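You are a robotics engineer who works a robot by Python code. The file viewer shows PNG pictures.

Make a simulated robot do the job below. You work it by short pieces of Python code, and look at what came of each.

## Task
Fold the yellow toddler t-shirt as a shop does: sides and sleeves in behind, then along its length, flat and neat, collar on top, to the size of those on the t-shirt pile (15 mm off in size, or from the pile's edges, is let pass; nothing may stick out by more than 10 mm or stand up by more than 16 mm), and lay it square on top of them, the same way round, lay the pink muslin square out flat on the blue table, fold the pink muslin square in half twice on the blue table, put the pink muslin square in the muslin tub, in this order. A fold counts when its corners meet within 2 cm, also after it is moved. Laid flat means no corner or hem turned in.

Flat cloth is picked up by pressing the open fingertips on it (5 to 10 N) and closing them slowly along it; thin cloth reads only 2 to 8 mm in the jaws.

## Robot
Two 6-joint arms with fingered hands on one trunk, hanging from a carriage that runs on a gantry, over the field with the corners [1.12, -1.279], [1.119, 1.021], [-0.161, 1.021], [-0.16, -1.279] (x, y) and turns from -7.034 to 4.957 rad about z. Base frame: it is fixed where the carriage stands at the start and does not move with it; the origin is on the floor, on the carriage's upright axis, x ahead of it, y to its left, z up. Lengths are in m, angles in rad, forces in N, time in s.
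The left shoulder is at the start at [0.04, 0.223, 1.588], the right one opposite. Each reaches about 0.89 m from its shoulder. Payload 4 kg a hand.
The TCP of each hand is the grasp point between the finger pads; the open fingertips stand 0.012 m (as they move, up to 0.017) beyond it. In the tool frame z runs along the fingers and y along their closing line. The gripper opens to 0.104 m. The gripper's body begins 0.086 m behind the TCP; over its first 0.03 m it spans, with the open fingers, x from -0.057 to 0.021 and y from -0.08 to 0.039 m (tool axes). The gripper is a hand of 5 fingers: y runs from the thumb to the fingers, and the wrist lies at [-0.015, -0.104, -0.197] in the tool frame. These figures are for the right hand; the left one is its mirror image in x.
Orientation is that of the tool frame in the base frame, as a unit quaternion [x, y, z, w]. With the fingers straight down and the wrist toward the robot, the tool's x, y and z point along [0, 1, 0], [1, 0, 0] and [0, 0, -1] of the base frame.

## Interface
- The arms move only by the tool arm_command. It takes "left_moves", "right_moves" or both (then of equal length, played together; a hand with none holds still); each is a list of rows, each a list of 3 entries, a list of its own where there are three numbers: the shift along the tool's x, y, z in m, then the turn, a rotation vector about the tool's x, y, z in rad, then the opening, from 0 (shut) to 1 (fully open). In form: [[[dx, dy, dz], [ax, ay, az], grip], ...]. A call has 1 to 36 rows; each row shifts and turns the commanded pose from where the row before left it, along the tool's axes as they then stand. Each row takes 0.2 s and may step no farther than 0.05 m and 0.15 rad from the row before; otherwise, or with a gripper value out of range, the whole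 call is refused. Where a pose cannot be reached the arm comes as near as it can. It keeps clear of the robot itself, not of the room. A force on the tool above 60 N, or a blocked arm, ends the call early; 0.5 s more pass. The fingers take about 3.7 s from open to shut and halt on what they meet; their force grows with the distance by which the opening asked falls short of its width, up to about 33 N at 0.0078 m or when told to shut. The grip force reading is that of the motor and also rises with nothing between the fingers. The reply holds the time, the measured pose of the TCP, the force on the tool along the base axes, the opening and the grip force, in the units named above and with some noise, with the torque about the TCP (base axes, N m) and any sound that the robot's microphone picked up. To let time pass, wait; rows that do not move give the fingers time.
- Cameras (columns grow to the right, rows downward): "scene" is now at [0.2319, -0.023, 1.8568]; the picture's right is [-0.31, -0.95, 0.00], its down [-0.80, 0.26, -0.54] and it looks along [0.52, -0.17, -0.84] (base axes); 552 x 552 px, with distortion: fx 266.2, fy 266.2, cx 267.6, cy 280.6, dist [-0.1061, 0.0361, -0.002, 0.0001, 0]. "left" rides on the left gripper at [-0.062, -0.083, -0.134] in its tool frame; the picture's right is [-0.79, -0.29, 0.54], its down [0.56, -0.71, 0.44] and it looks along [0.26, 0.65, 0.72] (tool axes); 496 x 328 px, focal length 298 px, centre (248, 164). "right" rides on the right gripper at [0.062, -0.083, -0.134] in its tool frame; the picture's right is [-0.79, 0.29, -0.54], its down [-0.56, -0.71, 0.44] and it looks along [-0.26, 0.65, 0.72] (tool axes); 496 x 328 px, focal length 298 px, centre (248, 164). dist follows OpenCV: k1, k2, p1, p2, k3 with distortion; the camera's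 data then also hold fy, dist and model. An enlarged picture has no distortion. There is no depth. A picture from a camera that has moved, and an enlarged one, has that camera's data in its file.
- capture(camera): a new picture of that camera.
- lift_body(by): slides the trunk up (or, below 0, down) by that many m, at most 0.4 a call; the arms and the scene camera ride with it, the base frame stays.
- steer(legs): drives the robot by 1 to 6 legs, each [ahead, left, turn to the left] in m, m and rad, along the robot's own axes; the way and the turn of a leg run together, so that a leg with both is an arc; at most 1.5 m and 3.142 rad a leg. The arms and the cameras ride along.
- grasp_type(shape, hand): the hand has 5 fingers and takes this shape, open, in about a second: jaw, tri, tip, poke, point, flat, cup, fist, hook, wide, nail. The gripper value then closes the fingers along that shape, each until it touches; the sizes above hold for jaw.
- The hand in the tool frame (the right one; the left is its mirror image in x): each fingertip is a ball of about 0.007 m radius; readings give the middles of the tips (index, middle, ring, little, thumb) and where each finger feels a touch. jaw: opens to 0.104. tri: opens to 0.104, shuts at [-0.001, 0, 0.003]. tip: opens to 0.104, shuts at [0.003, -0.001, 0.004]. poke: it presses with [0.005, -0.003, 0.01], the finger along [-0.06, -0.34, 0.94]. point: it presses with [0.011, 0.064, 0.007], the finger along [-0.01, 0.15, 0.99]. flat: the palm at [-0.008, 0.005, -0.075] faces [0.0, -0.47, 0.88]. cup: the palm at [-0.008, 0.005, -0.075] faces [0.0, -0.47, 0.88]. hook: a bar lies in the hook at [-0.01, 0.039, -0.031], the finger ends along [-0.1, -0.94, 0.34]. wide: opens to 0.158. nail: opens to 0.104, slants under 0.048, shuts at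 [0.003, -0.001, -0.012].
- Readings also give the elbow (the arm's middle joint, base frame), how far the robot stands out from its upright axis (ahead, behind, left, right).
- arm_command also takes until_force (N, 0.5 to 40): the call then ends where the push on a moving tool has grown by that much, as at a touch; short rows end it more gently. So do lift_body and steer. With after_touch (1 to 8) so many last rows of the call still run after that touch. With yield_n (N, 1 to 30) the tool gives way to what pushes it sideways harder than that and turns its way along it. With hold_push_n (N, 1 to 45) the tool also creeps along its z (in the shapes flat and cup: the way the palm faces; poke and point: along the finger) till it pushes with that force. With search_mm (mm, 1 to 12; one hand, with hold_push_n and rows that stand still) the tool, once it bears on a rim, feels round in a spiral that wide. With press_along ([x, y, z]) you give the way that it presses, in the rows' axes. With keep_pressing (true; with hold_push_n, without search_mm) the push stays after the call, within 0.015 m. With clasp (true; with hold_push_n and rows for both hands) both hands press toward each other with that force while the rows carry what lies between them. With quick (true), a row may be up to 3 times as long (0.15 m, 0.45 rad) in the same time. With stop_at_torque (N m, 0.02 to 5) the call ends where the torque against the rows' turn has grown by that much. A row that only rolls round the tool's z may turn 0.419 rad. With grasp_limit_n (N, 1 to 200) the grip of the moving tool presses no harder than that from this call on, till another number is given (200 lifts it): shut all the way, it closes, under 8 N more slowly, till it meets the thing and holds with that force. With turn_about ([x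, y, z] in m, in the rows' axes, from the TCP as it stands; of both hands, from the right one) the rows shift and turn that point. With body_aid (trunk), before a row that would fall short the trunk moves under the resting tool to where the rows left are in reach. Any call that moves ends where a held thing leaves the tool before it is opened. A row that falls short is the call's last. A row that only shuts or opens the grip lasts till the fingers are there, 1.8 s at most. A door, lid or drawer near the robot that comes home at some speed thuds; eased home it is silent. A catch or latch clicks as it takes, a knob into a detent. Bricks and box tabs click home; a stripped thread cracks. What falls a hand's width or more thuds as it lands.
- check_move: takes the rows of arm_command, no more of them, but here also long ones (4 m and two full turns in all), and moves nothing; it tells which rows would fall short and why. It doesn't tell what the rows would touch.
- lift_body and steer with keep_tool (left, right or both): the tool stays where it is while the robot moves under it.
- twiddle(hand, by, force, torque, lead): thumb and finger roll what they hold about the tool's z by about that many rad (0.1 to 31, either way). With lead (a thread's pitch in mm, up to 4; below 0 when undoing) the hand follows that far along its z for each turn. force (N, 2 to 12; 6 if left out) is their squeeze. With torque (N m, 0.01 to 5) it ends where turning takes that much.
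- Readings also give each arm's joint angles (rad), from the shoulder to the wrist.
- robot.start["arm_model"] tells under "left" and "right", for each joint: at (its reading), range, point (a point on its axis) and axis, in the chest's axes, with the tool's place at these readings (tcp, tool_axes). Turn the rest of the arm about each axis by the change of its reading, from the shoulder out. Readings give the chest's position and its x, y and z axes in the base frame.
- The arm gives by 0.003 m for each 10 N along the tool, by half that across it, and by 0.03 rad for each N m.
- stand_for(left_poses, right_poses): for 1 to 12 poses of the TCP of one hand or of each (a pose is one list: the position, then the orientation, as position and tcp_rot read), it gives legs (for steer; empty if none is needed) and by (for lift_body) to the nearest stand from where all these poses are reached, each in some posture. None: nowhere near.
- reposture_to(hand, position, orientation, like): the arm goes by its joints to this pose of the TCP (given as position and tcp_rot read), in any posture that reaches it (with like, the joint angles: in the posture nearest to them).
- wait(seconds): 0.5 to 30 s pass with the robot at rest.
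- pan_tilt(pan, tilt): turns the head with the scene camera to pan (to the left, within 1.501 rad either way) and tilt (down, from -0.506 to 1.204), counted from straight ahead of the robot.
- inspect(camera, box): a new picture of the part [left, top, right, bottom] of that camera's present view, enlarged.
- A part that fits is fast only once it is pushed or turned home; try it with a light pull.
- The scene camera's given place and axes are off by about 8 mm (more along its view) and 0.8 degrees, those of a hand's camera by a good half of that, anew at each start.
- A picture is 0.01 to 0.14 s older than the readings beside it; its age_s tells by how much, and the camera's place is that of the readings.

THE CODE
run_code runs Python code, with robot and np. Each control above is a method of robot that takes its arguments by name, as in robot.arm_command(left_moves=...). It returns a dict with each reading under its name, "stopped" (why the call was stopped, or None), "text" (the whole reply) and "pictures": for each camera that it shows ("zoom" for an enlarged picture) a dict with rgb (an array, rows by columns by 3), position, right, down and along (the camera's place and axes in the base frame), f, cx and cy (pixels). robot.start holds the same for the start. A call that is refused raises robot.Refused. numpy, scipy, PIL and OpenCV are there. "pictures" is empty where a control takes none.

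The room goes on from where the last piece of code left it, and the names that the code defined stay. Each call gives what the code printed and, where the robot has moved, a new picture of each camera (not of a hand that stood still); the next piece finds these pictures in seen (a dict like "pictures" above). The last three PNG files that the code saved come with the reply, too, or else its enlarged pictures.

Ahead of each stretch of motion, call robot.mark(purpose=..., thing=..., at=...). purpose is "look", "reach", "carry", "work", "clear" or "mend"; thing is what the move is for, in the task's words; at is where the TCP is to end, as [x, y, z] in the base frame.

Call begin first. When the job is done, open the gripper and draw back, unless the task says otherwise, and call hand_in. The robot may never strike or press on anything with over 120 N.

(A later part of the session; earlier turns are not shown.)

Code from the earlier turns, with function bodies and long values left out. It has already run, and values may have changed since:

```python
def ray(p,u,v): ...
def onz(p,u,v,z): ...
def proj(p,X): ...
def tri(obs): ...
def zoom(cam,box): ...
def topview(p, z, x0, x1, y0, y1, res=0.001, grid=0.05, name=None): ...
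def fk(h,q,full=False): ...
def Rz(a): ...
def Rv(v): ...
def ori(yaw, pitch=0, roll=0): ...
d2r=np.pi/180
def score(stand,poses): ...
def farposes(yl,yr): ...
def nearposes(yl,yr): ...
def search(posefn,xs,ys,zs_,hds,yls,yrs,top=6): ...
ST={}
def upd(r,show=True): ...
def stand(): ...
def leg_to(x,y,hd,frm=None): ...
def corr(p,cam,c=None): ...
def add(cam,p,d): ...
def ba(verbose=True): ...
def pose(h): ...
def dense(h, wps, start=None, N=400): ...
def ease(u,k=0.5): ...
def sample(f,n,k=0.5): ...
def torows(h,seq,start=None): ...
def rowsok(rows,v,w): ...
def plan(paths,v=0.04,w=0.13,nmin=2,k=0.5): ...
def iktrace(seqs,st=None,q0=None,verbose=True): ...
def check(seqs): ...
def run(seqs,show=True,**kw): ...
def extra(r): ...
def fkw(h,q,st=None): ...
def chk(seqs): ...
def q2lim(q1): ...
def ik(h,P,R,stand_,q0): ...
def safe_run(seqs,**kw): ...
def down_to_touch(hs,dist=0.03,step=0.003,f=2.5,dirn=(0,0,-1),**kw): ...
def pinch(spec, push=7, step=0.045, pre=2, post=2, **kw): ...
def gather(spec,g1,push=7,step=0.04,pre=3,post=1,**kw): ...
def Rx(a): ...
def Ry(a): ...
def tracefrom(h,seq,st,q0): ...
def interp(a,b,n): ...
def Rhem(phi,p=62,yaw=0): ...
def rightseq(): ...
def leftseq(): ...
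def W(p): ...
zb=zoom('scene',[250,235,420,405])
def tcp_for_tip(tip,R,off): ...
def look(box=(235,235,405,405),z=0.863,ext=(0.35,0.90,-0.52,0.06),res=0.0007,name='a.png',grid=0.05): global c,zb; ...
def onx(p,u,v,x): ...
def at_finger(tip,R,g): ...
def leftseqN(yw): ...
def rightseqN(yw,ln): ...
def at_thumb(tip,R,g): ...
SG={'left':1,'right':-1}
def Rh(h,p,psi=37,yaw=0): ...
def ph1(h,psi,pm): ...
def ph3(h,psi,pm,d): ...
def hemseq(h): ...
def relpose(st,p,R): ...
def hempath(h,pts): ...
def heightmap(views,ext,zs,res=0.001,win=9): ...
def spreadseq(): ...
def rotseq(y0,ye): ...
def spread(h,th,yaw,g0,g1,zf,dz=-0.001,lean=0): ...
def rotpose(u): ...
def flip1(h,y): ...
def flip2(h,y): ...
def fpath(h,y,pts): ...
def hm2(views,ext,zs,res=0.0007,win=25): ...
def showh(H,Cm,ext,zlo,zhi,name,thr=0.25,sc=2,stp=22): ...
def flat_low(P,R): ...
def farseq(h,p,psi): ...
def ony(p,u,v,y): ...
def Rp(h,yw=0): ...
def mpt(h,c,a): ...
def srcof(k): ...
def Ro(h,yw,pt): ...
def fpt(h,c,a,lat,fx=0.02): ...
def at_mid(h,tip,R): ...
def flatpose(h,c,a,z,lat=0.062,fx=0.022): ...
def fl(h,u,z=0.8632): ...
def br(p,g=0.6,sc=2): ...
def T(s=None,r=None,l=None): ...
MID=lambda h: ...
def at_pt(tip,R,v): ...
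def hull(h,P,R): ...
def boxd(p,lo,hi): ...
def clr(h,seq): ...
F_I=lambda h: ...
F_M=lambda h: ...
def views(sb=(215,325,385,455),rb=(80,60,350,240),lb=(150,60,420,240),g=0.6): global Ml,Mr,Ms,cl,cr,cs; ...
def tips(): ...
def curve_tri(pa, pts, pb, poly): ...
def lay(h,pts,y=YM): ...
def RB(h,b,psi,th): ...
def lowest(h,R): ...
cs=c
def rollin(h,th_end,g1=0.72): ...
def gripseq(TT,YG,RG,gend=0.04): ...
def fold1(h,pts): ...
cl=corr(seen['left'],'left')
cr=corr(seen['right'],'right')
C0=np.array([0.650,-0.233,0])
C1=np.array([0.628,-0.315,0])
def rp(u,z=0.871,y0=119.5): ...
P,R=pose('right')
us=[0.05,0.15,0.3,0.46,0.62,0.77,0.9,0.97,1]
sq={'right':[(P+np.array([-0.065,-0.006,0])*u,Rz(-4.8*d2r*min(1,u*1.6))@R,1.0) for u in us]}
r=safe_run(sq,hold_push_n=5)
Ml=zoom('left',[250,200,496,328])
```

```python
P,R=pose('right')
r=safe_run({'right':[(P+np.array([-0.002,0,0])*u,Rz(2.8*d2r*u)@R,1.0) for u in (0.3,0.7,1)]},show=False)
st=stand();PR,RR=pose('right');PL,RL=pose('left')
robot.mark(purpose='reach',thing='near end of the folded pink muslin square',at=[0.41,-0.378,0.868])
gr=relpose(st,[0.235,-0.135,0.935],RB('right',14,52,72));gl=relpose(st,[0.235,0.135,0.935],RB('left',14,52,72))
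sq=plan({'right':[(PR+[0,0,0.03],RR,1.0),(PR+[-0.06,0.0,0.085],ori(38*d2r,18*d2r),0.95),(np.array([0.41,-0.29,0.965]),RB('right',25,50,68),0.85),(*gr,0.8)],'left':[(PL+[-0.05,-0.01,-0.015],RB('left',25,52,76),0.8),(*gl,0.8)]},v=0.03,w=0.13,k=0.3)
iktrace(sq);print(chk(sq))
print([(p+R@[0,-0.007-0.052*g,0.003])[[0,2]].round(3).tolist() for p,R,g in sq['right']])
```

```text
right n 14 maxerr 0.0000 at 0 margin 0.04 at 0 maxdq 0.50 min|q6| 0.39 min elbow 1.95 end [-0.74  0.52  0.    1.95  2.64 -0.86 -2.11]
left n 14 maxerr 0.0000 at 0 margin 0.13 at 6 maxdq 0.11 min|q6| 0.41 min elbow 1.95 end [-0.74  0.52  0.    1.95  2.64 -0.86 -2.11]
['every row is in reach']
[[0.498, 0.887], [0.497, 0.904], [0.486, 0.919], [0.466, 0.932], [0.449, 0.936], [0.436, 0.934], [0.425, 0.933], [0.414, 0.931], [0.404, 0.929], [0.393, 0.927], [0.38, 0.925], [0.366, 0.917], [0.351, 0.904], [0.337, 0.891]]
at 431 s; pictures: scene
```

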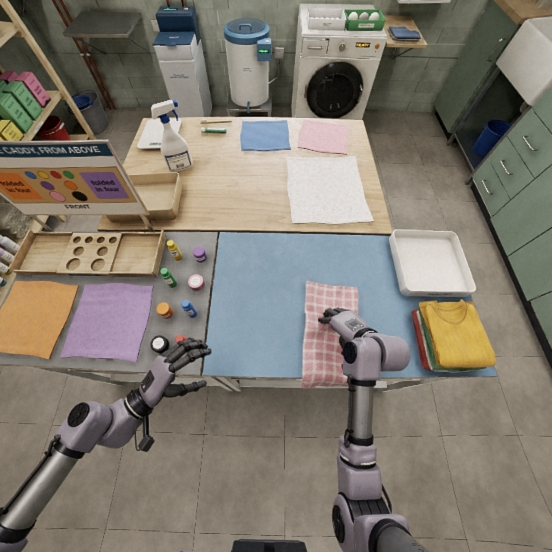

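```python
r=safe_run(sq)
r=upd(robot.steer(legs=[leg_to(0.12,-0.316,0)]));assert r['stopped'] is None
look(box=(205,255,335,405),z=0.862,ext=(0.36,0.78,-0.48,-0.16),res=0.0004,grid=0.02);br(zb,0.9).save('b.png')
```

```text
t 436.5 stop None robot [0.1206, -0.1364, 0.001] chest z 1.3605
  left [0.355, -0.001, 0.9352] F [-0.4, -1.6, 0.2] w 0.083 gf 0.1 q [-0.733, 0.513, 0.0, 1.948, 2.628, -0.866, -2.105]
  right [0.3542, -0.2715, 0.9346] F [-0.1, 0.3, 0.2] w 0.083 gf 0.1 q [-0.74, 0.524, 0.0, 1.95, 2.642, -0.859, -2.11]
t 438.6 stop None robot [0.1204, -0.3162, 0.007] chest z 1.3605
  left [0.3543, -0.1795, 0.935] F [-0.4, -1.2, 0.3] w 0.083 gf 0.0 q [-0.733, 0.513, 0.0, 1.948, 2.627, -0.864, -2.101]
  right [0.3541, -0.4502, 0.9345] F [0.1, 0.5, 0.1] w 0.083 gf 0.0 q [-0.742, 0.527, 0.0, 1.95, 2.642, -0.859, -2.107]
at 439 s; pictures: scene, right, left, a.png, b.png
```

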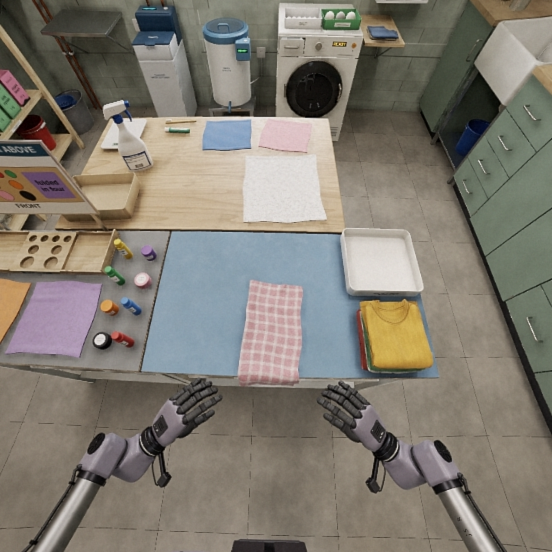

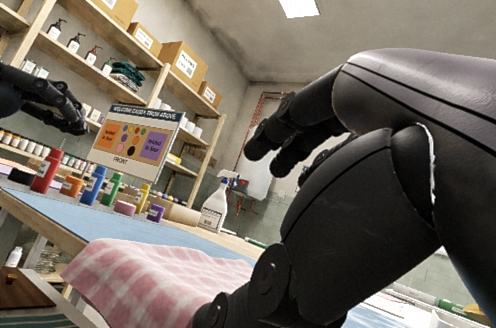

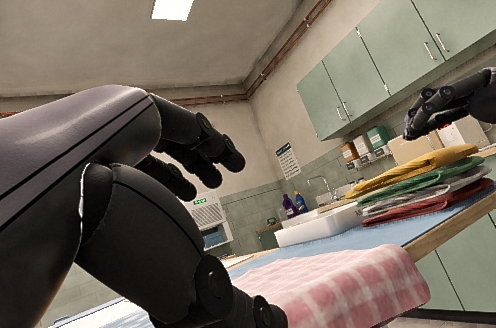

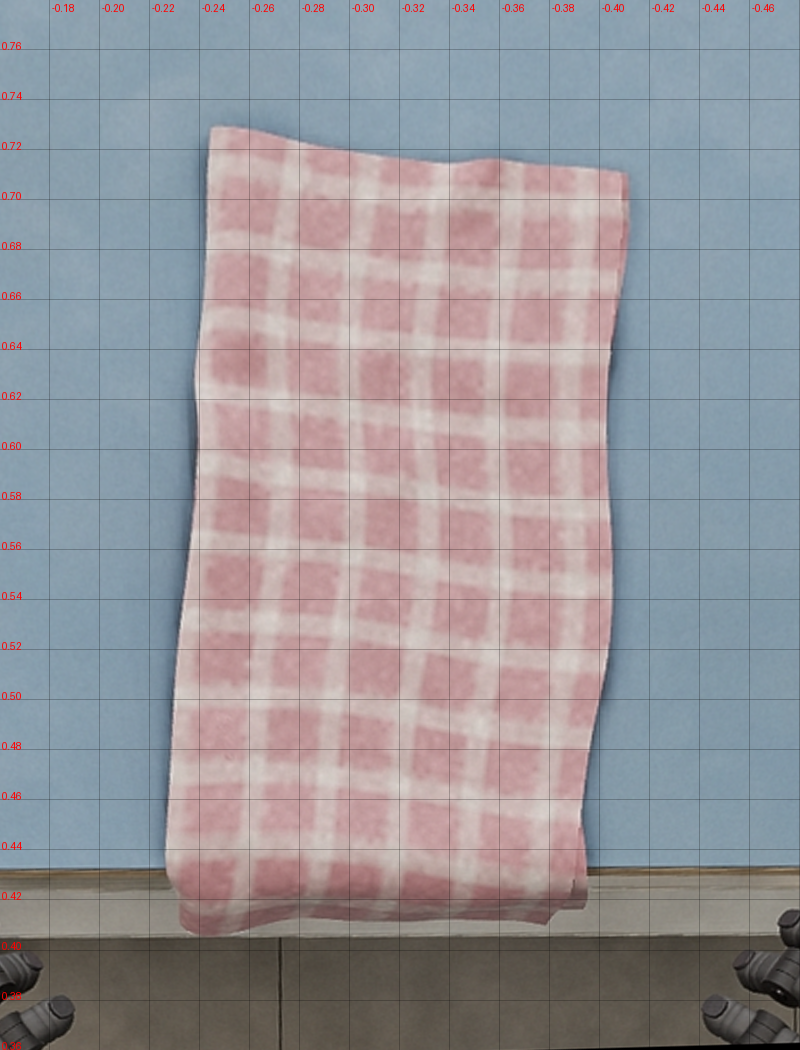

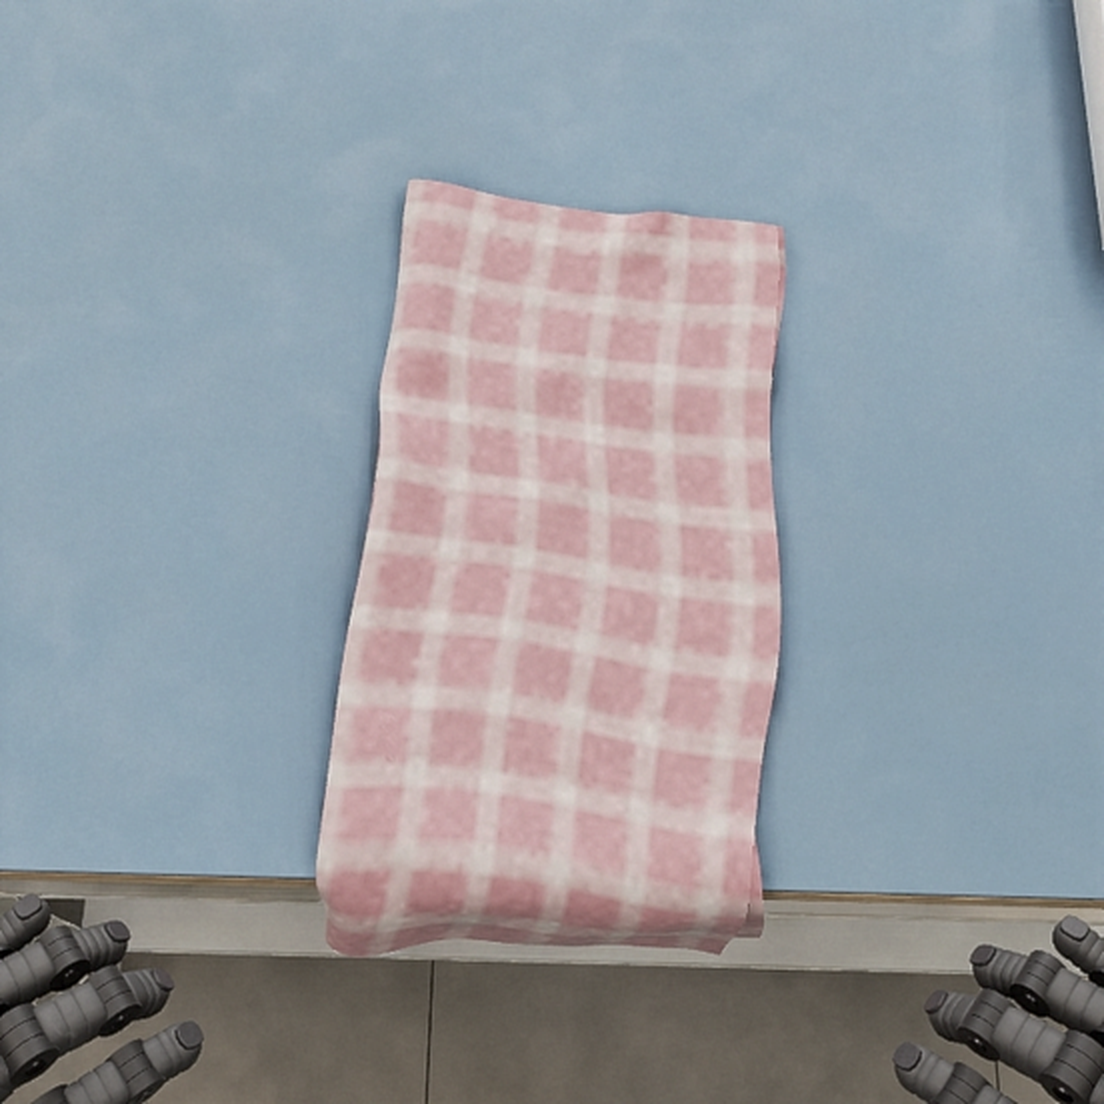

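```python
PS2=50
RG={h:Rz(-3*d2r)@RB(h,0,PS2,76) for h in SG}
paths={'left':[(np.array([0.355,-0.198,0.86]),RB('left',5,51,75),0.82),(at_thumb([0.378,-0.216,0.778],RG['left'],0.86),RG['left'],0.86)],
       'right':[(np.array([0.355,-0.425,0.86]),RB('right',5,50,75),0.82),(at_thumb([0.378,-0.408,0.772],RG['right'],0.92),RG['right'],0.92)]}
sq=plan(paths,v=0.025,w=0.1);iktrace(sq);r=safe_run(sq)
views(sb=(230,350,310,410),rb=(100,130,370,328),lb=(130,130,400,328),g=0.8);tips()
```

```text
left n 7 maxerr 0.0000 at 0 margin 0.25 at 0 maxdq 0.13 min|q6| 0.86 min elbow 1.22 end [-0.34  0.19  0.    1.22  2.47 -1.44 -2.42]
right n 7 maxerr 0.0000 at 0 margin 0.25 at 0 maxdq 0.13 min|q6| 0.86 min elbow 1.22 end [-0.38  0.16  0.    1.22  2.53 -1.39 -2.51]
t 440.6 stop None robot [0.1204, -0.3164, 0.007] chest z 1.3605
  left [0.3832, -0.2245, 0.8295] F [-0.5, -1.6, 0.1] w 0.089 gf 0.0 q [-0.337, 0.188, 0.0, 1.218, 2.463, -1.443, -2.414]
  right [0.3852, -0.4, 0.8265] F [0.1, 0.6, 0.1] w 0.0959 gf 0.1 q [-0.375, 0.161, 0.0, 1.218, 2.531, -1.391, -2.512]
left [[0.385, -0.2429, 0.8785], [0.4012, -0.2318, 0.8784], [0.4153, -0.2173, 0.8799], [0.4236, -0.1903, 0.8794], [0.3775, -0.2162, 0.7769]]
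right [[0.3884, -0.3794, 0.8781], [0.404, -0.3947, 0.8784], [0.4176, -0.4112, 0.8805], [0.4221, -0.4394, 0.8812], [0.3789, -0.4084, 0.7711]]
at 441 s; pictures: scene, right, left, a.png, b.png, c.png
```

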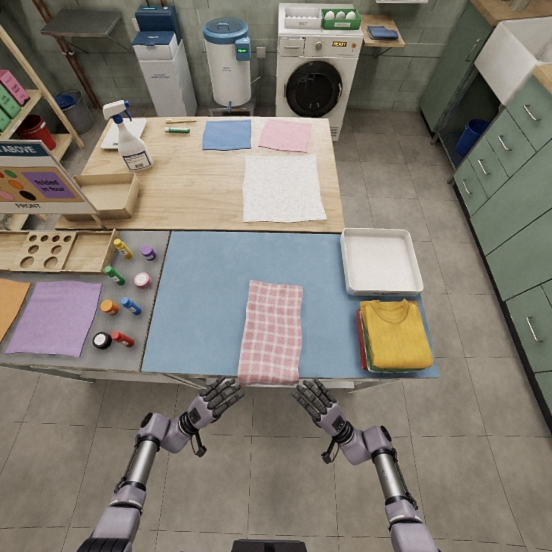

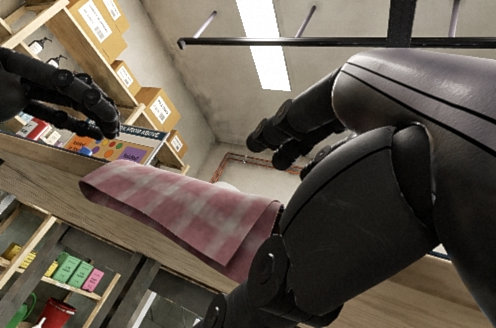

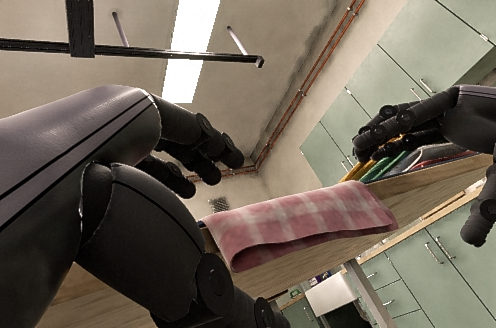

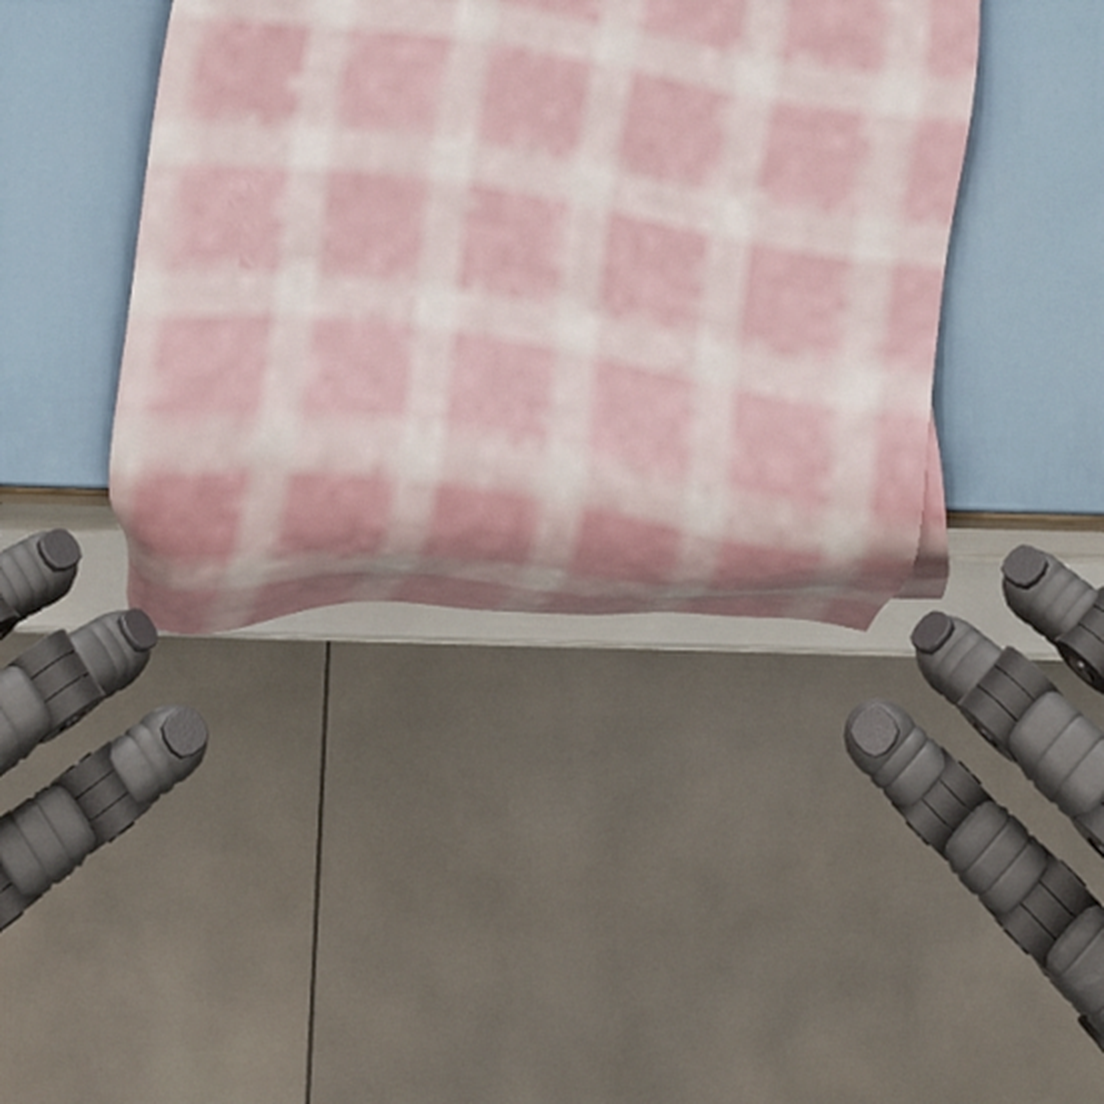

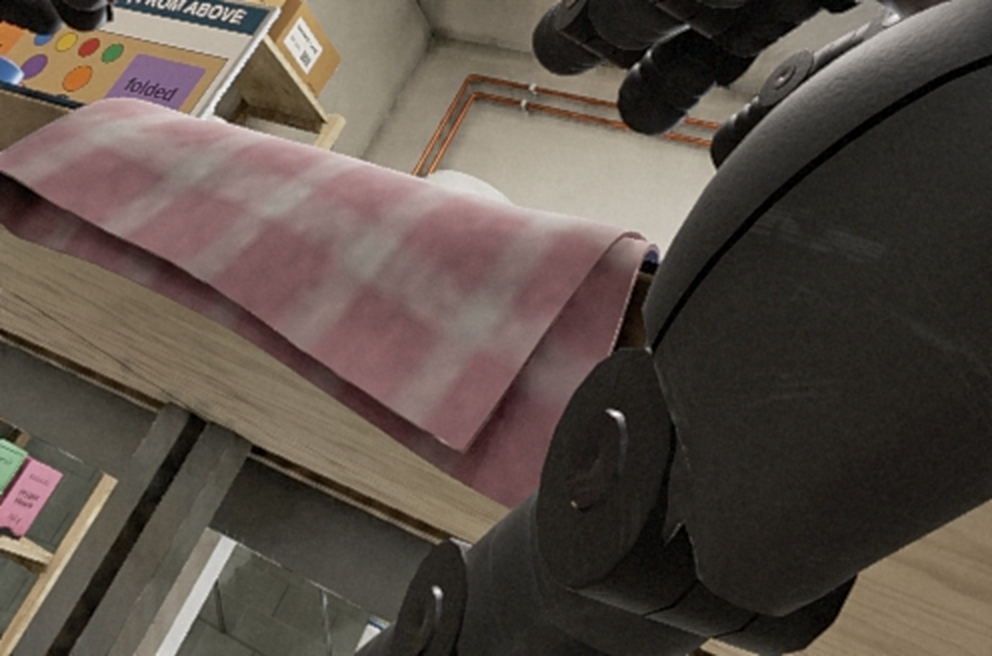

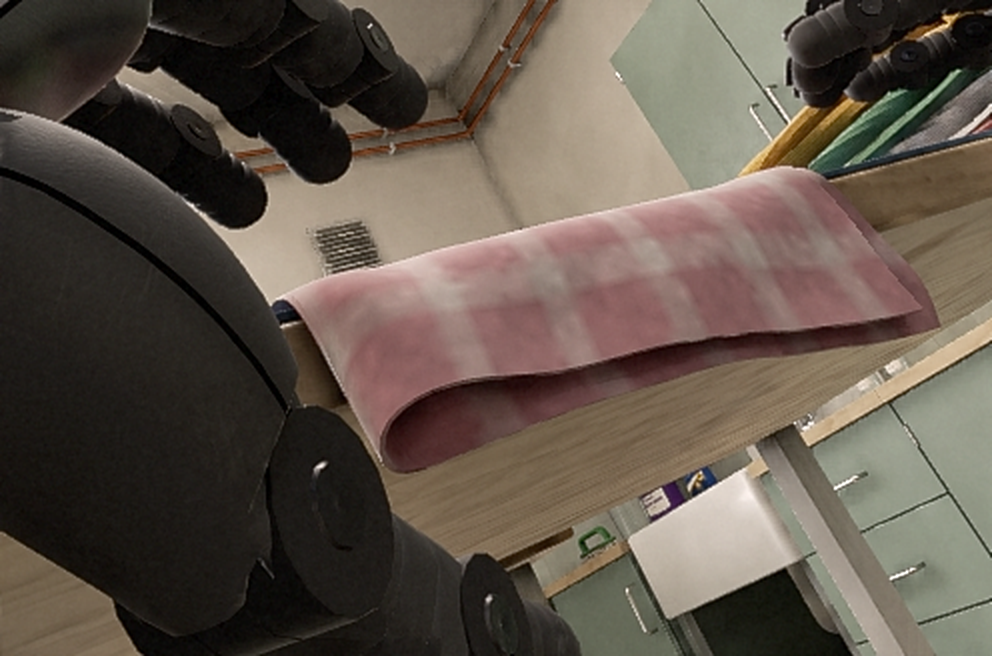

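```python
print('top corner',T((867,632),(466,452),(921,308)))
print('bottom corner',[onx(cl,941/2,328/2,x).round(4) for x in(0.42,0.425,0.43)])
print('bottom side edge',[onx(cr,612/2,350/2,x).round(4) for x in(0.42,0.425)],[onz(cs,945/2,597/2,z).round(4) for z in(0.81,0.83)])
curve_tri(cl,[(420,471),(560,423),(700,372),(850,342)],cr,[(-60,200),(0,225),(100,268),(200,305),(320,388),(440,468),(510,510),(580,550)])
curve_tri(cl,[(383,440),(450,383),(600,364),(740,337)],cr,[(-40,150),(0,172),(90,222),(200,282),(330,366),(466,452)])
print('left loop',[onx(cl,381/2,455/2,x).round(4) for x in(0.41,0.415,0.42)],[onz(cs,130/2,600/2,z).round(4) for z in(0.82,0.84)])
```

```text
top corner (array([ 0.4153, -0.383 ,  0.8079]), array([0.0011, 0.0003, 0.0012]))
bottom corner [array([ 0.42  , -0.3896,  0.8021]), array([ 0.425 , -0.3965,  0.8027]), array([ 0.43  , -0.4035,  0.8032])]
bottom side edge [array([ 0.42  , -0.3992,  0.8352]), array([ 0.425 , -0.3974,  0.8367])] [array([ 0.4215, -0.4001,  0.81  ]), array([ 0.4196, -0.3979,  0.83  ])]
(420, 471) [ 0.4709 -0.2559  0.8252] 0.0
(560, 423) [ 0.4514 -0.2861  0.8203] 0.0001
(700, 372) [ 0.4261 -0.3115  0.815 ] 0.0
(850, 342) [ 0.4196 -0.3549  0.8075] 0.0
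(383, 440) [ 0.45   -0.2401  0.8303] 0.0
(450, 383) [ 0.4025 -0.2347  0.8249] 0.0
(600, 364) [ 0.4147 -0.2772  0.822 ] 0.0
(740, 337) [ 0.4161 -0.3189  0.8174] 0.0
left loop [array([ 0.41  , -0.22  ,  0.8186]), array([ 0.415 , -0.2223,  0.8197]), array([ 0.42  , -0.2246,  0.8208])] [array([ 0.4152, -0.2281,  0.82  ]), array([ 0.4134, -0.2301,  0.84  ])]
at 441 s; pictures: none, as the robot has not moved
```

```python
TL=[(0.392,0.782,.86),(0.408,0.789,.82),(0.424,0.796,.78),(0.437,0.802,.74),(0.443,0.810,.70),(0.441,0.817,.66),(0.433,0.820,.62),(0.425,0.824,.58),(0.418,0.831,.54),(0.413,0.838,.51),(0.410,0.845,.48),(0.409,0.851,.45),(0.409,0.856,.42),(0.409,0.859,.40),(0.409,0.860,.38)]
TR=[(0.393,0.773,.94),(0.409,0.776,.94),(0.425,0.780,.92),(0.437,0.785,.88),(0.443,0.792,.84),(0.441,0.799,.79),(0.430,0.802,.74),(0.419,0.807,.69),(0.410,0.814,.64),(0.403,0.822,.59),(0.398,0.832,.54),(0.395,0.842,.49),(0.394,0.851,.45),(0.394,0.857,.41),(0.394,0.860,.38)]
YG={'left':-0.2455,'right':-0.366}
sq={}
for h,TT in(('left',TL),('right',TR)):
    P,R=pose(h);y0=(P+R@ST[h+'_fingertips'][4])[1]
    sq[h]=[(at_thumb([x,np.interp(i,[-1,3],[y0,YG[h]]),z],RG[h],g),RG[h],g) for i,(x,z,g) in enumerate(TT)]
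    print(h,[(p+R@[0,0.007+0.052*g,0.004])[[0,2]].round(3).tolist() for p,R,g in sq[h]])
iktrace(sq);r=safe_run(sq,grasp_limit_n=15)
views(sb=(230,350,310,410),rb=(100,150,350,328),lb=(150,150,400,328),g=0.8);tips()
```

```text
left [[0.408, 0.882], [0.423, 0.885], [0.438, 0.888], [0.451, 0.89], [0.456, 0.894], [0.454, 0.897], [0.445, 0.896], [0.436, 0.896], [0.429, 0.899], [0.423, 0.903], [0.42, 0.907], [0.418, 0.91], [0.418, 0.912], [0.418, 0.913], [0.417, 0.912]]
right [[0.412, 0.881], [0.428, 0.884], [0.444, 0.886], [0.455, 0.887], [0.46, 0.89], [0.458, 0.892], [0.446, 0.89], [0.434, 0.89], [0.424, 0.892], [0.416, 0.895], [0.41, 0.9], [0.406, 0.905], [0.405, 0.91], [0.404, 0.912], [0.403, 0.912]]
left n 15 maxerr 0.0000 at 8 margin 0.33 at 3 maxdq 0.04 min|q6| 1.24 min elbow 1.22 end [-0.42  0.17  0.    1.54  2.41 -1.24 -2.27]
right n 15 maxerr 0.0000 at 7 margin 0.26 at 3 maxdq 0.05 min|q6| 1.19 min elbow 1.22 end [-0.5   0.1   0.    1.58  2.44 -1.19 -2.38]
t 444.1 stop None robot [0.1204, -0.3163, 0.007] chest z 1.3605
  left [0.4119, -0.2481, 0.8858] F [-0.5, -1.3, 0.3] w 0.0373 gf 0.0 q [-0.41, 0.166, 0.0, 1.531, 2.409, -1.246, -2.265]
  right [0.3968, -0.3642, 0.8859] F [0.3, 0.5, 0.1] w 0.0386 gf 0.2 q [-0.497, 0.106, 0.0, 1.574, 2.442, -1.189, -2.382]
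left [[0.4118, -0.261, 0.9101], [0.4262, -0.2503, 0.9106], [0.4386, -0.2363, 0.9107], [0.4477, -0.2147, 0.9144], [0.41, -0.247, 0.8628]]
right [[0.3983, -0.3514, 0.9102], [0.4106, -0.3632, 0.9114], [0.4219, -0.3792, 0.9111], [0.4287, -0.4013, 0.9142], [0.3943, -0.3664, 0.8593]]
at 444 s; pictures: scene, right, left, a.png, b.png, c.png
```

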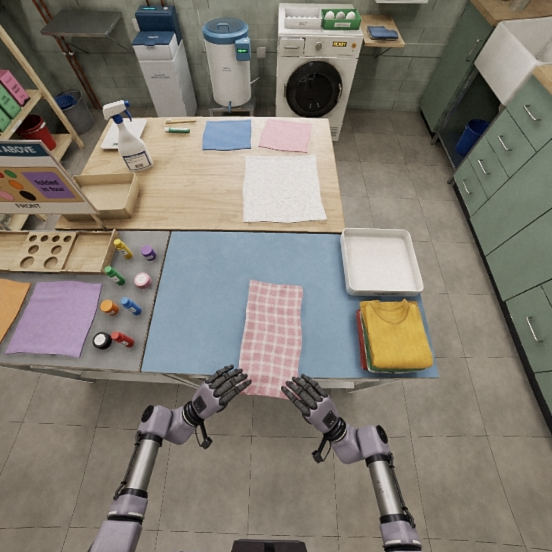

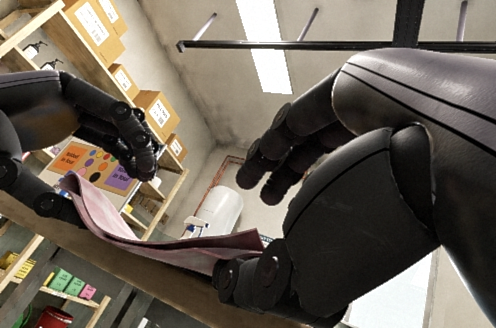

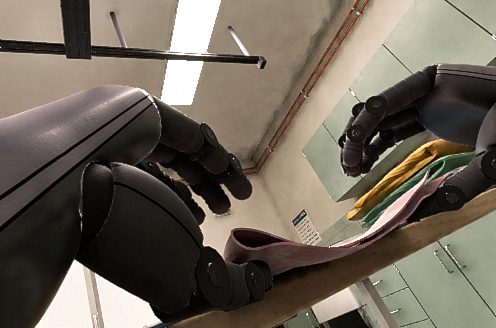

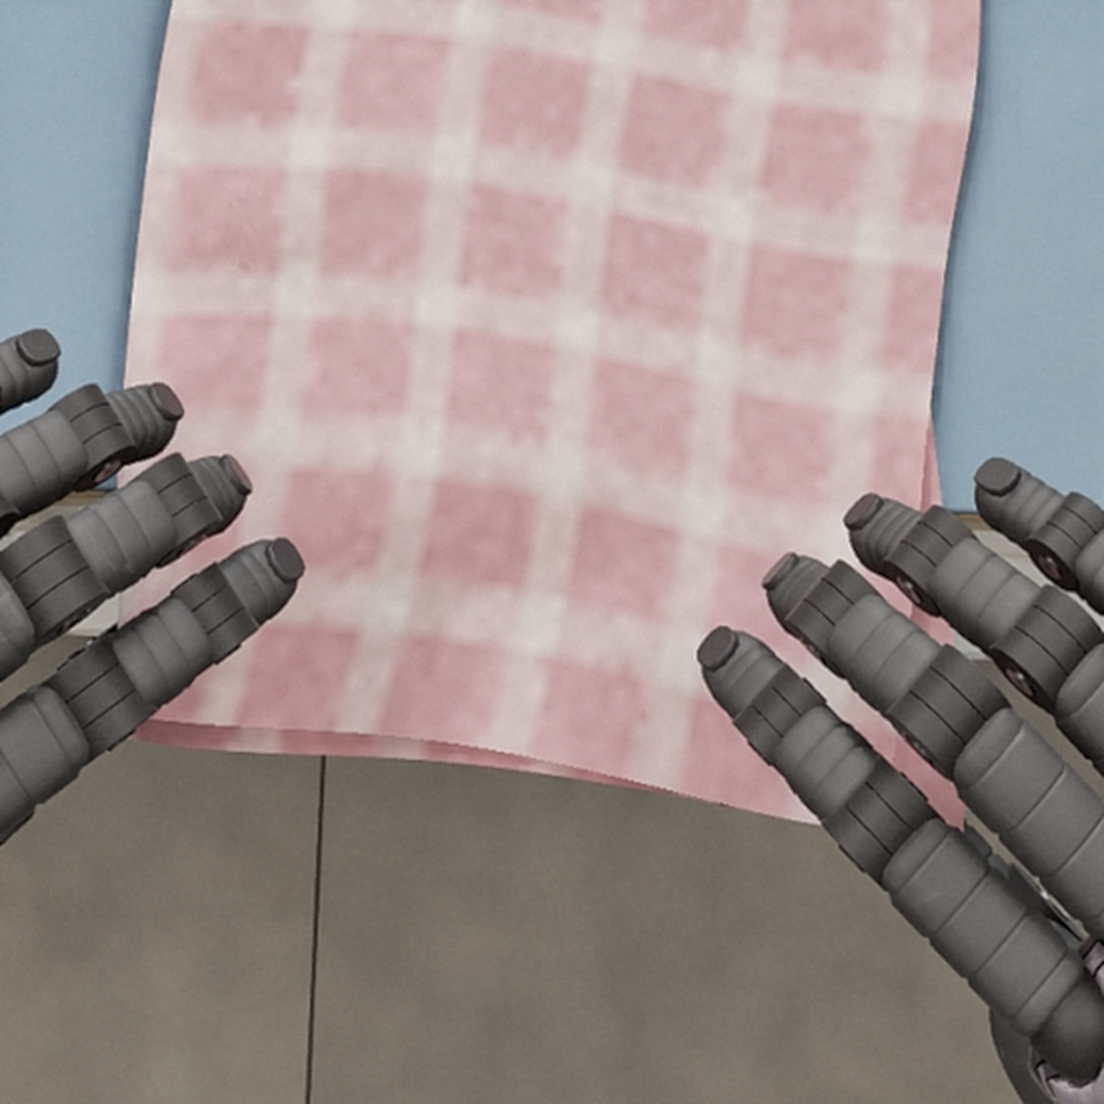

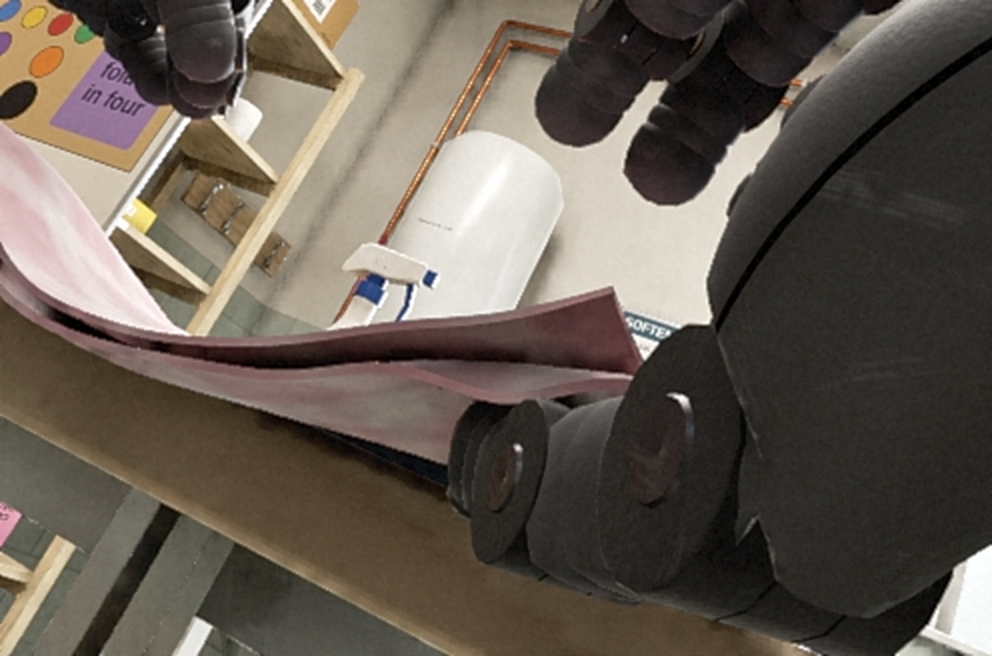

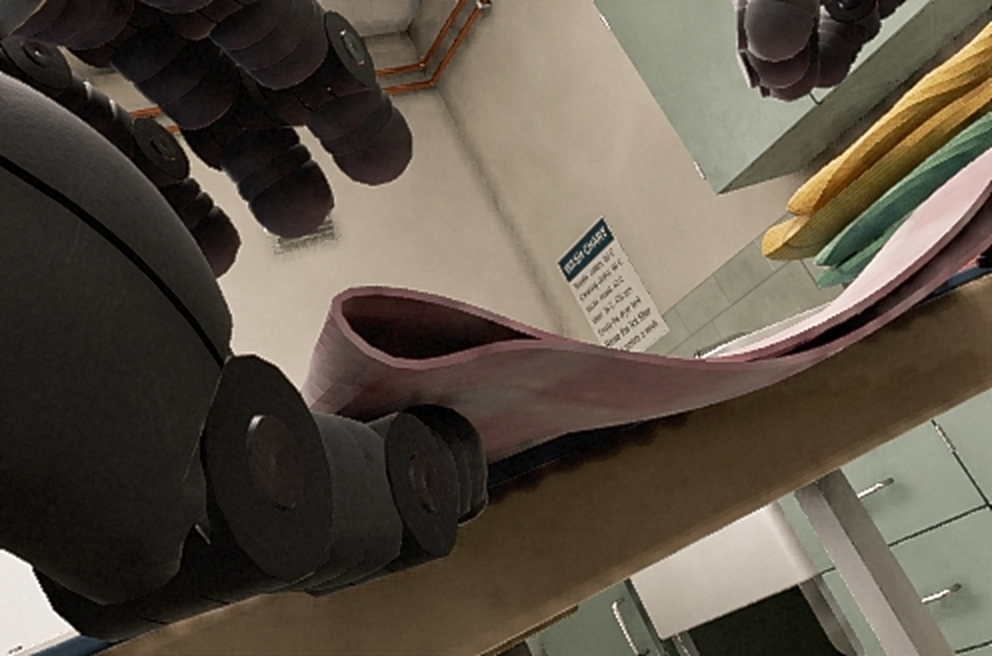

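```python
Ml2=zoom('left',[385,135,485,201+20]);cl2=corr(Ml2,'left');br(Ml2,0.7).save('a.png')
Ms2=zoom('scene',[280,372,312,404]);cs2=corr(Ms2,'scene');br(Ms2,0.9).save('b.png')
print('top',[onx(cr,306,144,x).round(4) for x in(0.37,0.375,0.38)],'bottom',onz(cs,965/2,828/2,0.868))
```

```text
top [array([ 0.37  , -0.3794,  0.8766]), array([ 0.375 , -0.3773,  0.8782]), array([ 0.38  , -0.3752,  0.8798])] bottom [ 0.3748 -0.3964  0.868 ]
at 444 s; pictures: a.png, b.png
```

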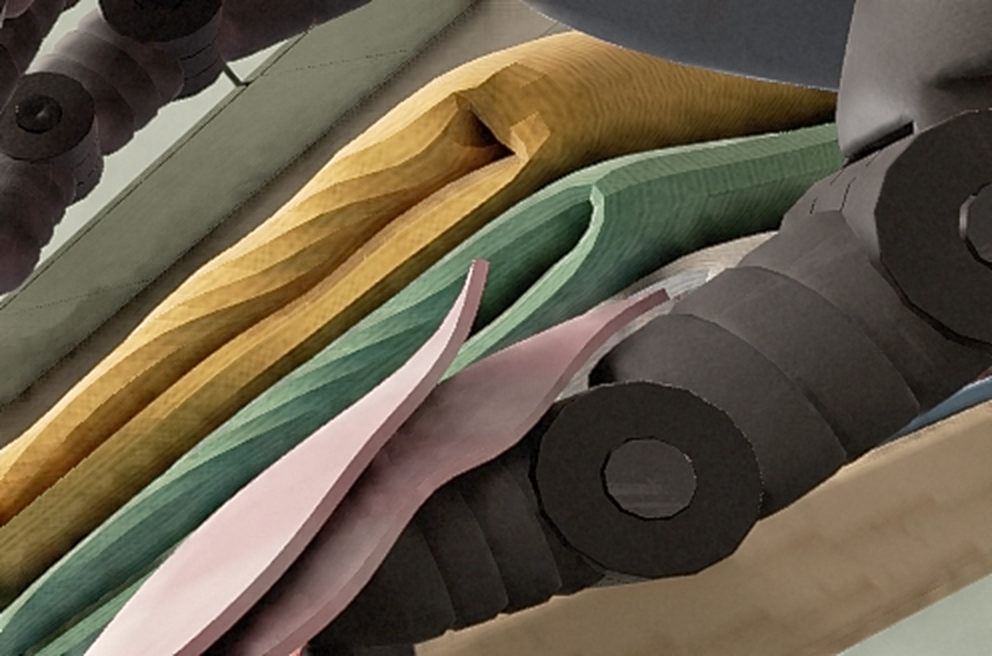

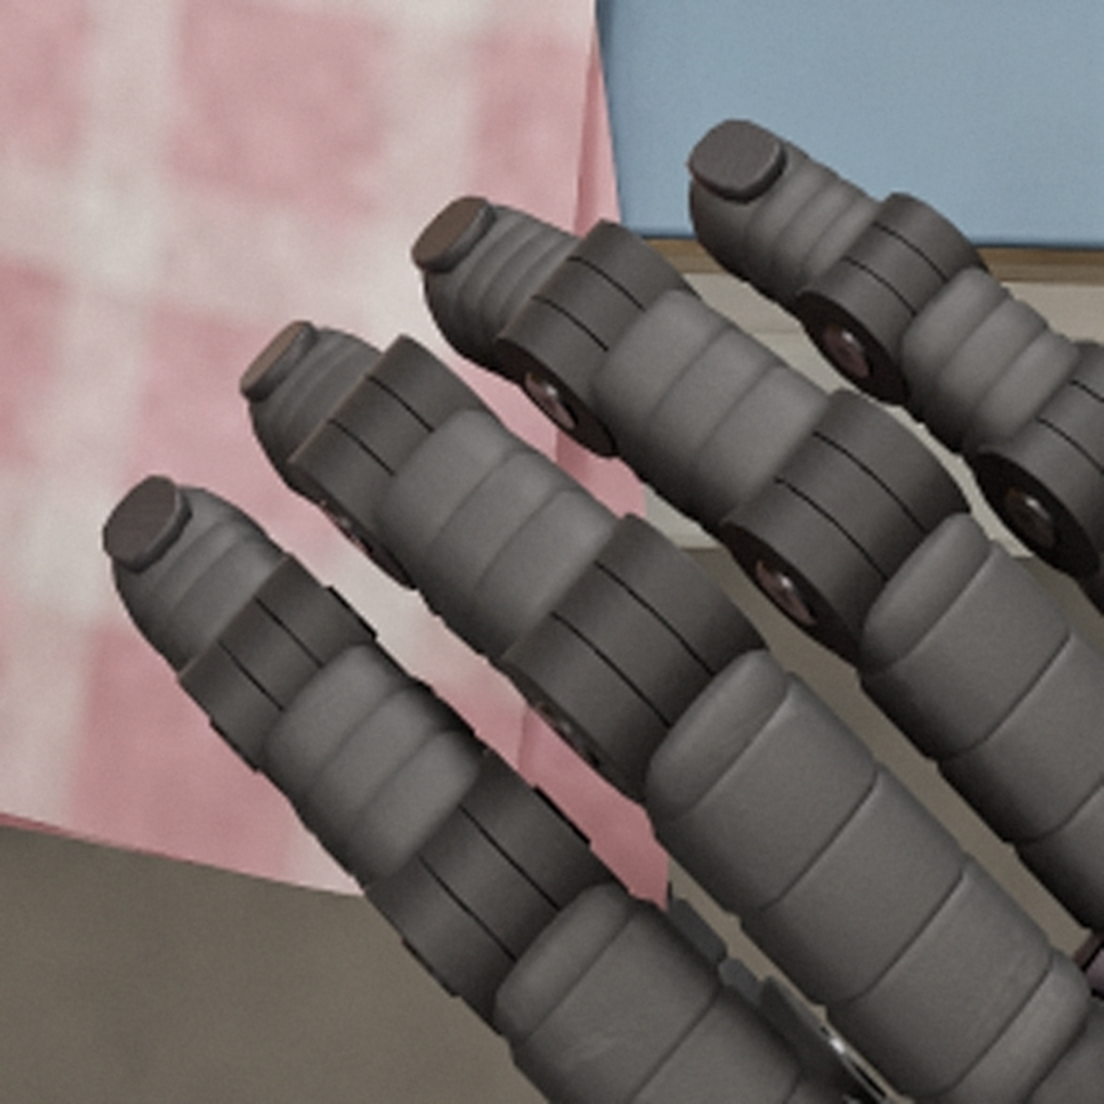

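```python
print('top',tri([(cr,306,144),(cl2,481/2,261/2)]))
print('bottom',tri([(cs2,668/2,915/2),(cl2,667/2,293/2)]),onx(cl2,667/2,293/2,0.375))
for uv in [(597,30),(572,230),(556,460),(522,760)]: print('top edge',onz(cs2,uv[0]/2,uv[1]/2,0.868 if uv[1]<500 else 0.876).round(4))
for uv in [(620,230),(645,490),(668,880)]: print('bot edge',onz(cs2,uv[0]/2,uv[1]/2,0.864).round(4))
```

```text
top (array([ 0.3751, -0.3774,  0.8777]), [np.float64(0.0005153529634829764), np.float64(0.0005153529634829801)])
bottom (array([ 0.3737, -0.3961,  0.8688]), [np.float64(0.0002744164866472145), np.float64(0.0002744164866472559)]) [ 0.375  -0.3998  0.8693]
top edge [ 0.4506 -0.3915  0.868 ]
top edge [ 0.4325 -0.3887  0.868 ]
top edge [ 0.4122 -0.3868  0.868 ]
top edge [ 0.386  -0.3823  0.876 ]
bot edge [ 0.4331 -0.3937  0.864 ]
bot edge [ 0.4102 -0.3955  0.864 ]
bot edge [ 0.377  -0.3967  0.864 ]
at 444 s; pictures: none, as the robot has not moved
```

```python
robot.mark(purpose='mend',thing='upper right corner of the pink muslin square, pulled back into line',at=[0.40,-0.385,0.868])
TT=[(0.393,-0.367,0.852,.44),(0.392,-0.371,0.841,.50),(0.393,-0.378,0.829,.57),(0.395,-0.388,0.819,.64),(0.397,-0.398,0.813,.70),(0.398,-0.404,0.812,.72)]
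sq={'right':[(at_thumb([x,y,z],RG['right'],g),RG['right'],g) for x,y,z,g in TT]};iktrace(sq)
r=safe_run(sq)
views(sb=(250,358,310,408),rb=(120,150,350,328),lb=(330,150,496,300),g=0.8);tips()
```

```text
right n 6 maxerr 0.0000 at 2 margin 0.28 at 0 maxdq 0.05 min|q6| 1.19 min elbow 1.39 end [-0.42  0.17  0.    1.39  2.52 -1.29 -2.44]
t 446.0 stop None robot [0.1204, -0.3163, 0.007] chest z 1.3605
  left [0.412, -0.2481, 0.8858] F [-0.6, -1.3, 0.4] w 0.04 gf 0.1 q [-0.41, 0.166, 0.0, 1.531, 2.409, -1.248, -2.265]
  right [0.4031, -0.3981, 0.8558] F [0.3, 0.5, 0.2] w 0.0738 gf 0.1 q [-0.415, 0.173, 0.0, 1.384, 2.527, -1.285, -2.436]
left [[0.4117, -0.2613, 0.9106], [0.4263, -0.2503, 0.9106], [0.4393, -0.2372, 0.9116], [0.4478, -0.2145, 0.9156], [0.4099, -0.245, 0.8574]]
right [[0.4063, -0.3816, 0.8958], [0.4202, -0.3942, 0.8982], [0.4318, -0.4105, 0.898], [0.4399, -0.4356, 0.9024], [0.3977, -0.4041, 0.8108]]
at 446 s; pictures: scene, right, a.png, b.png, c.png
```

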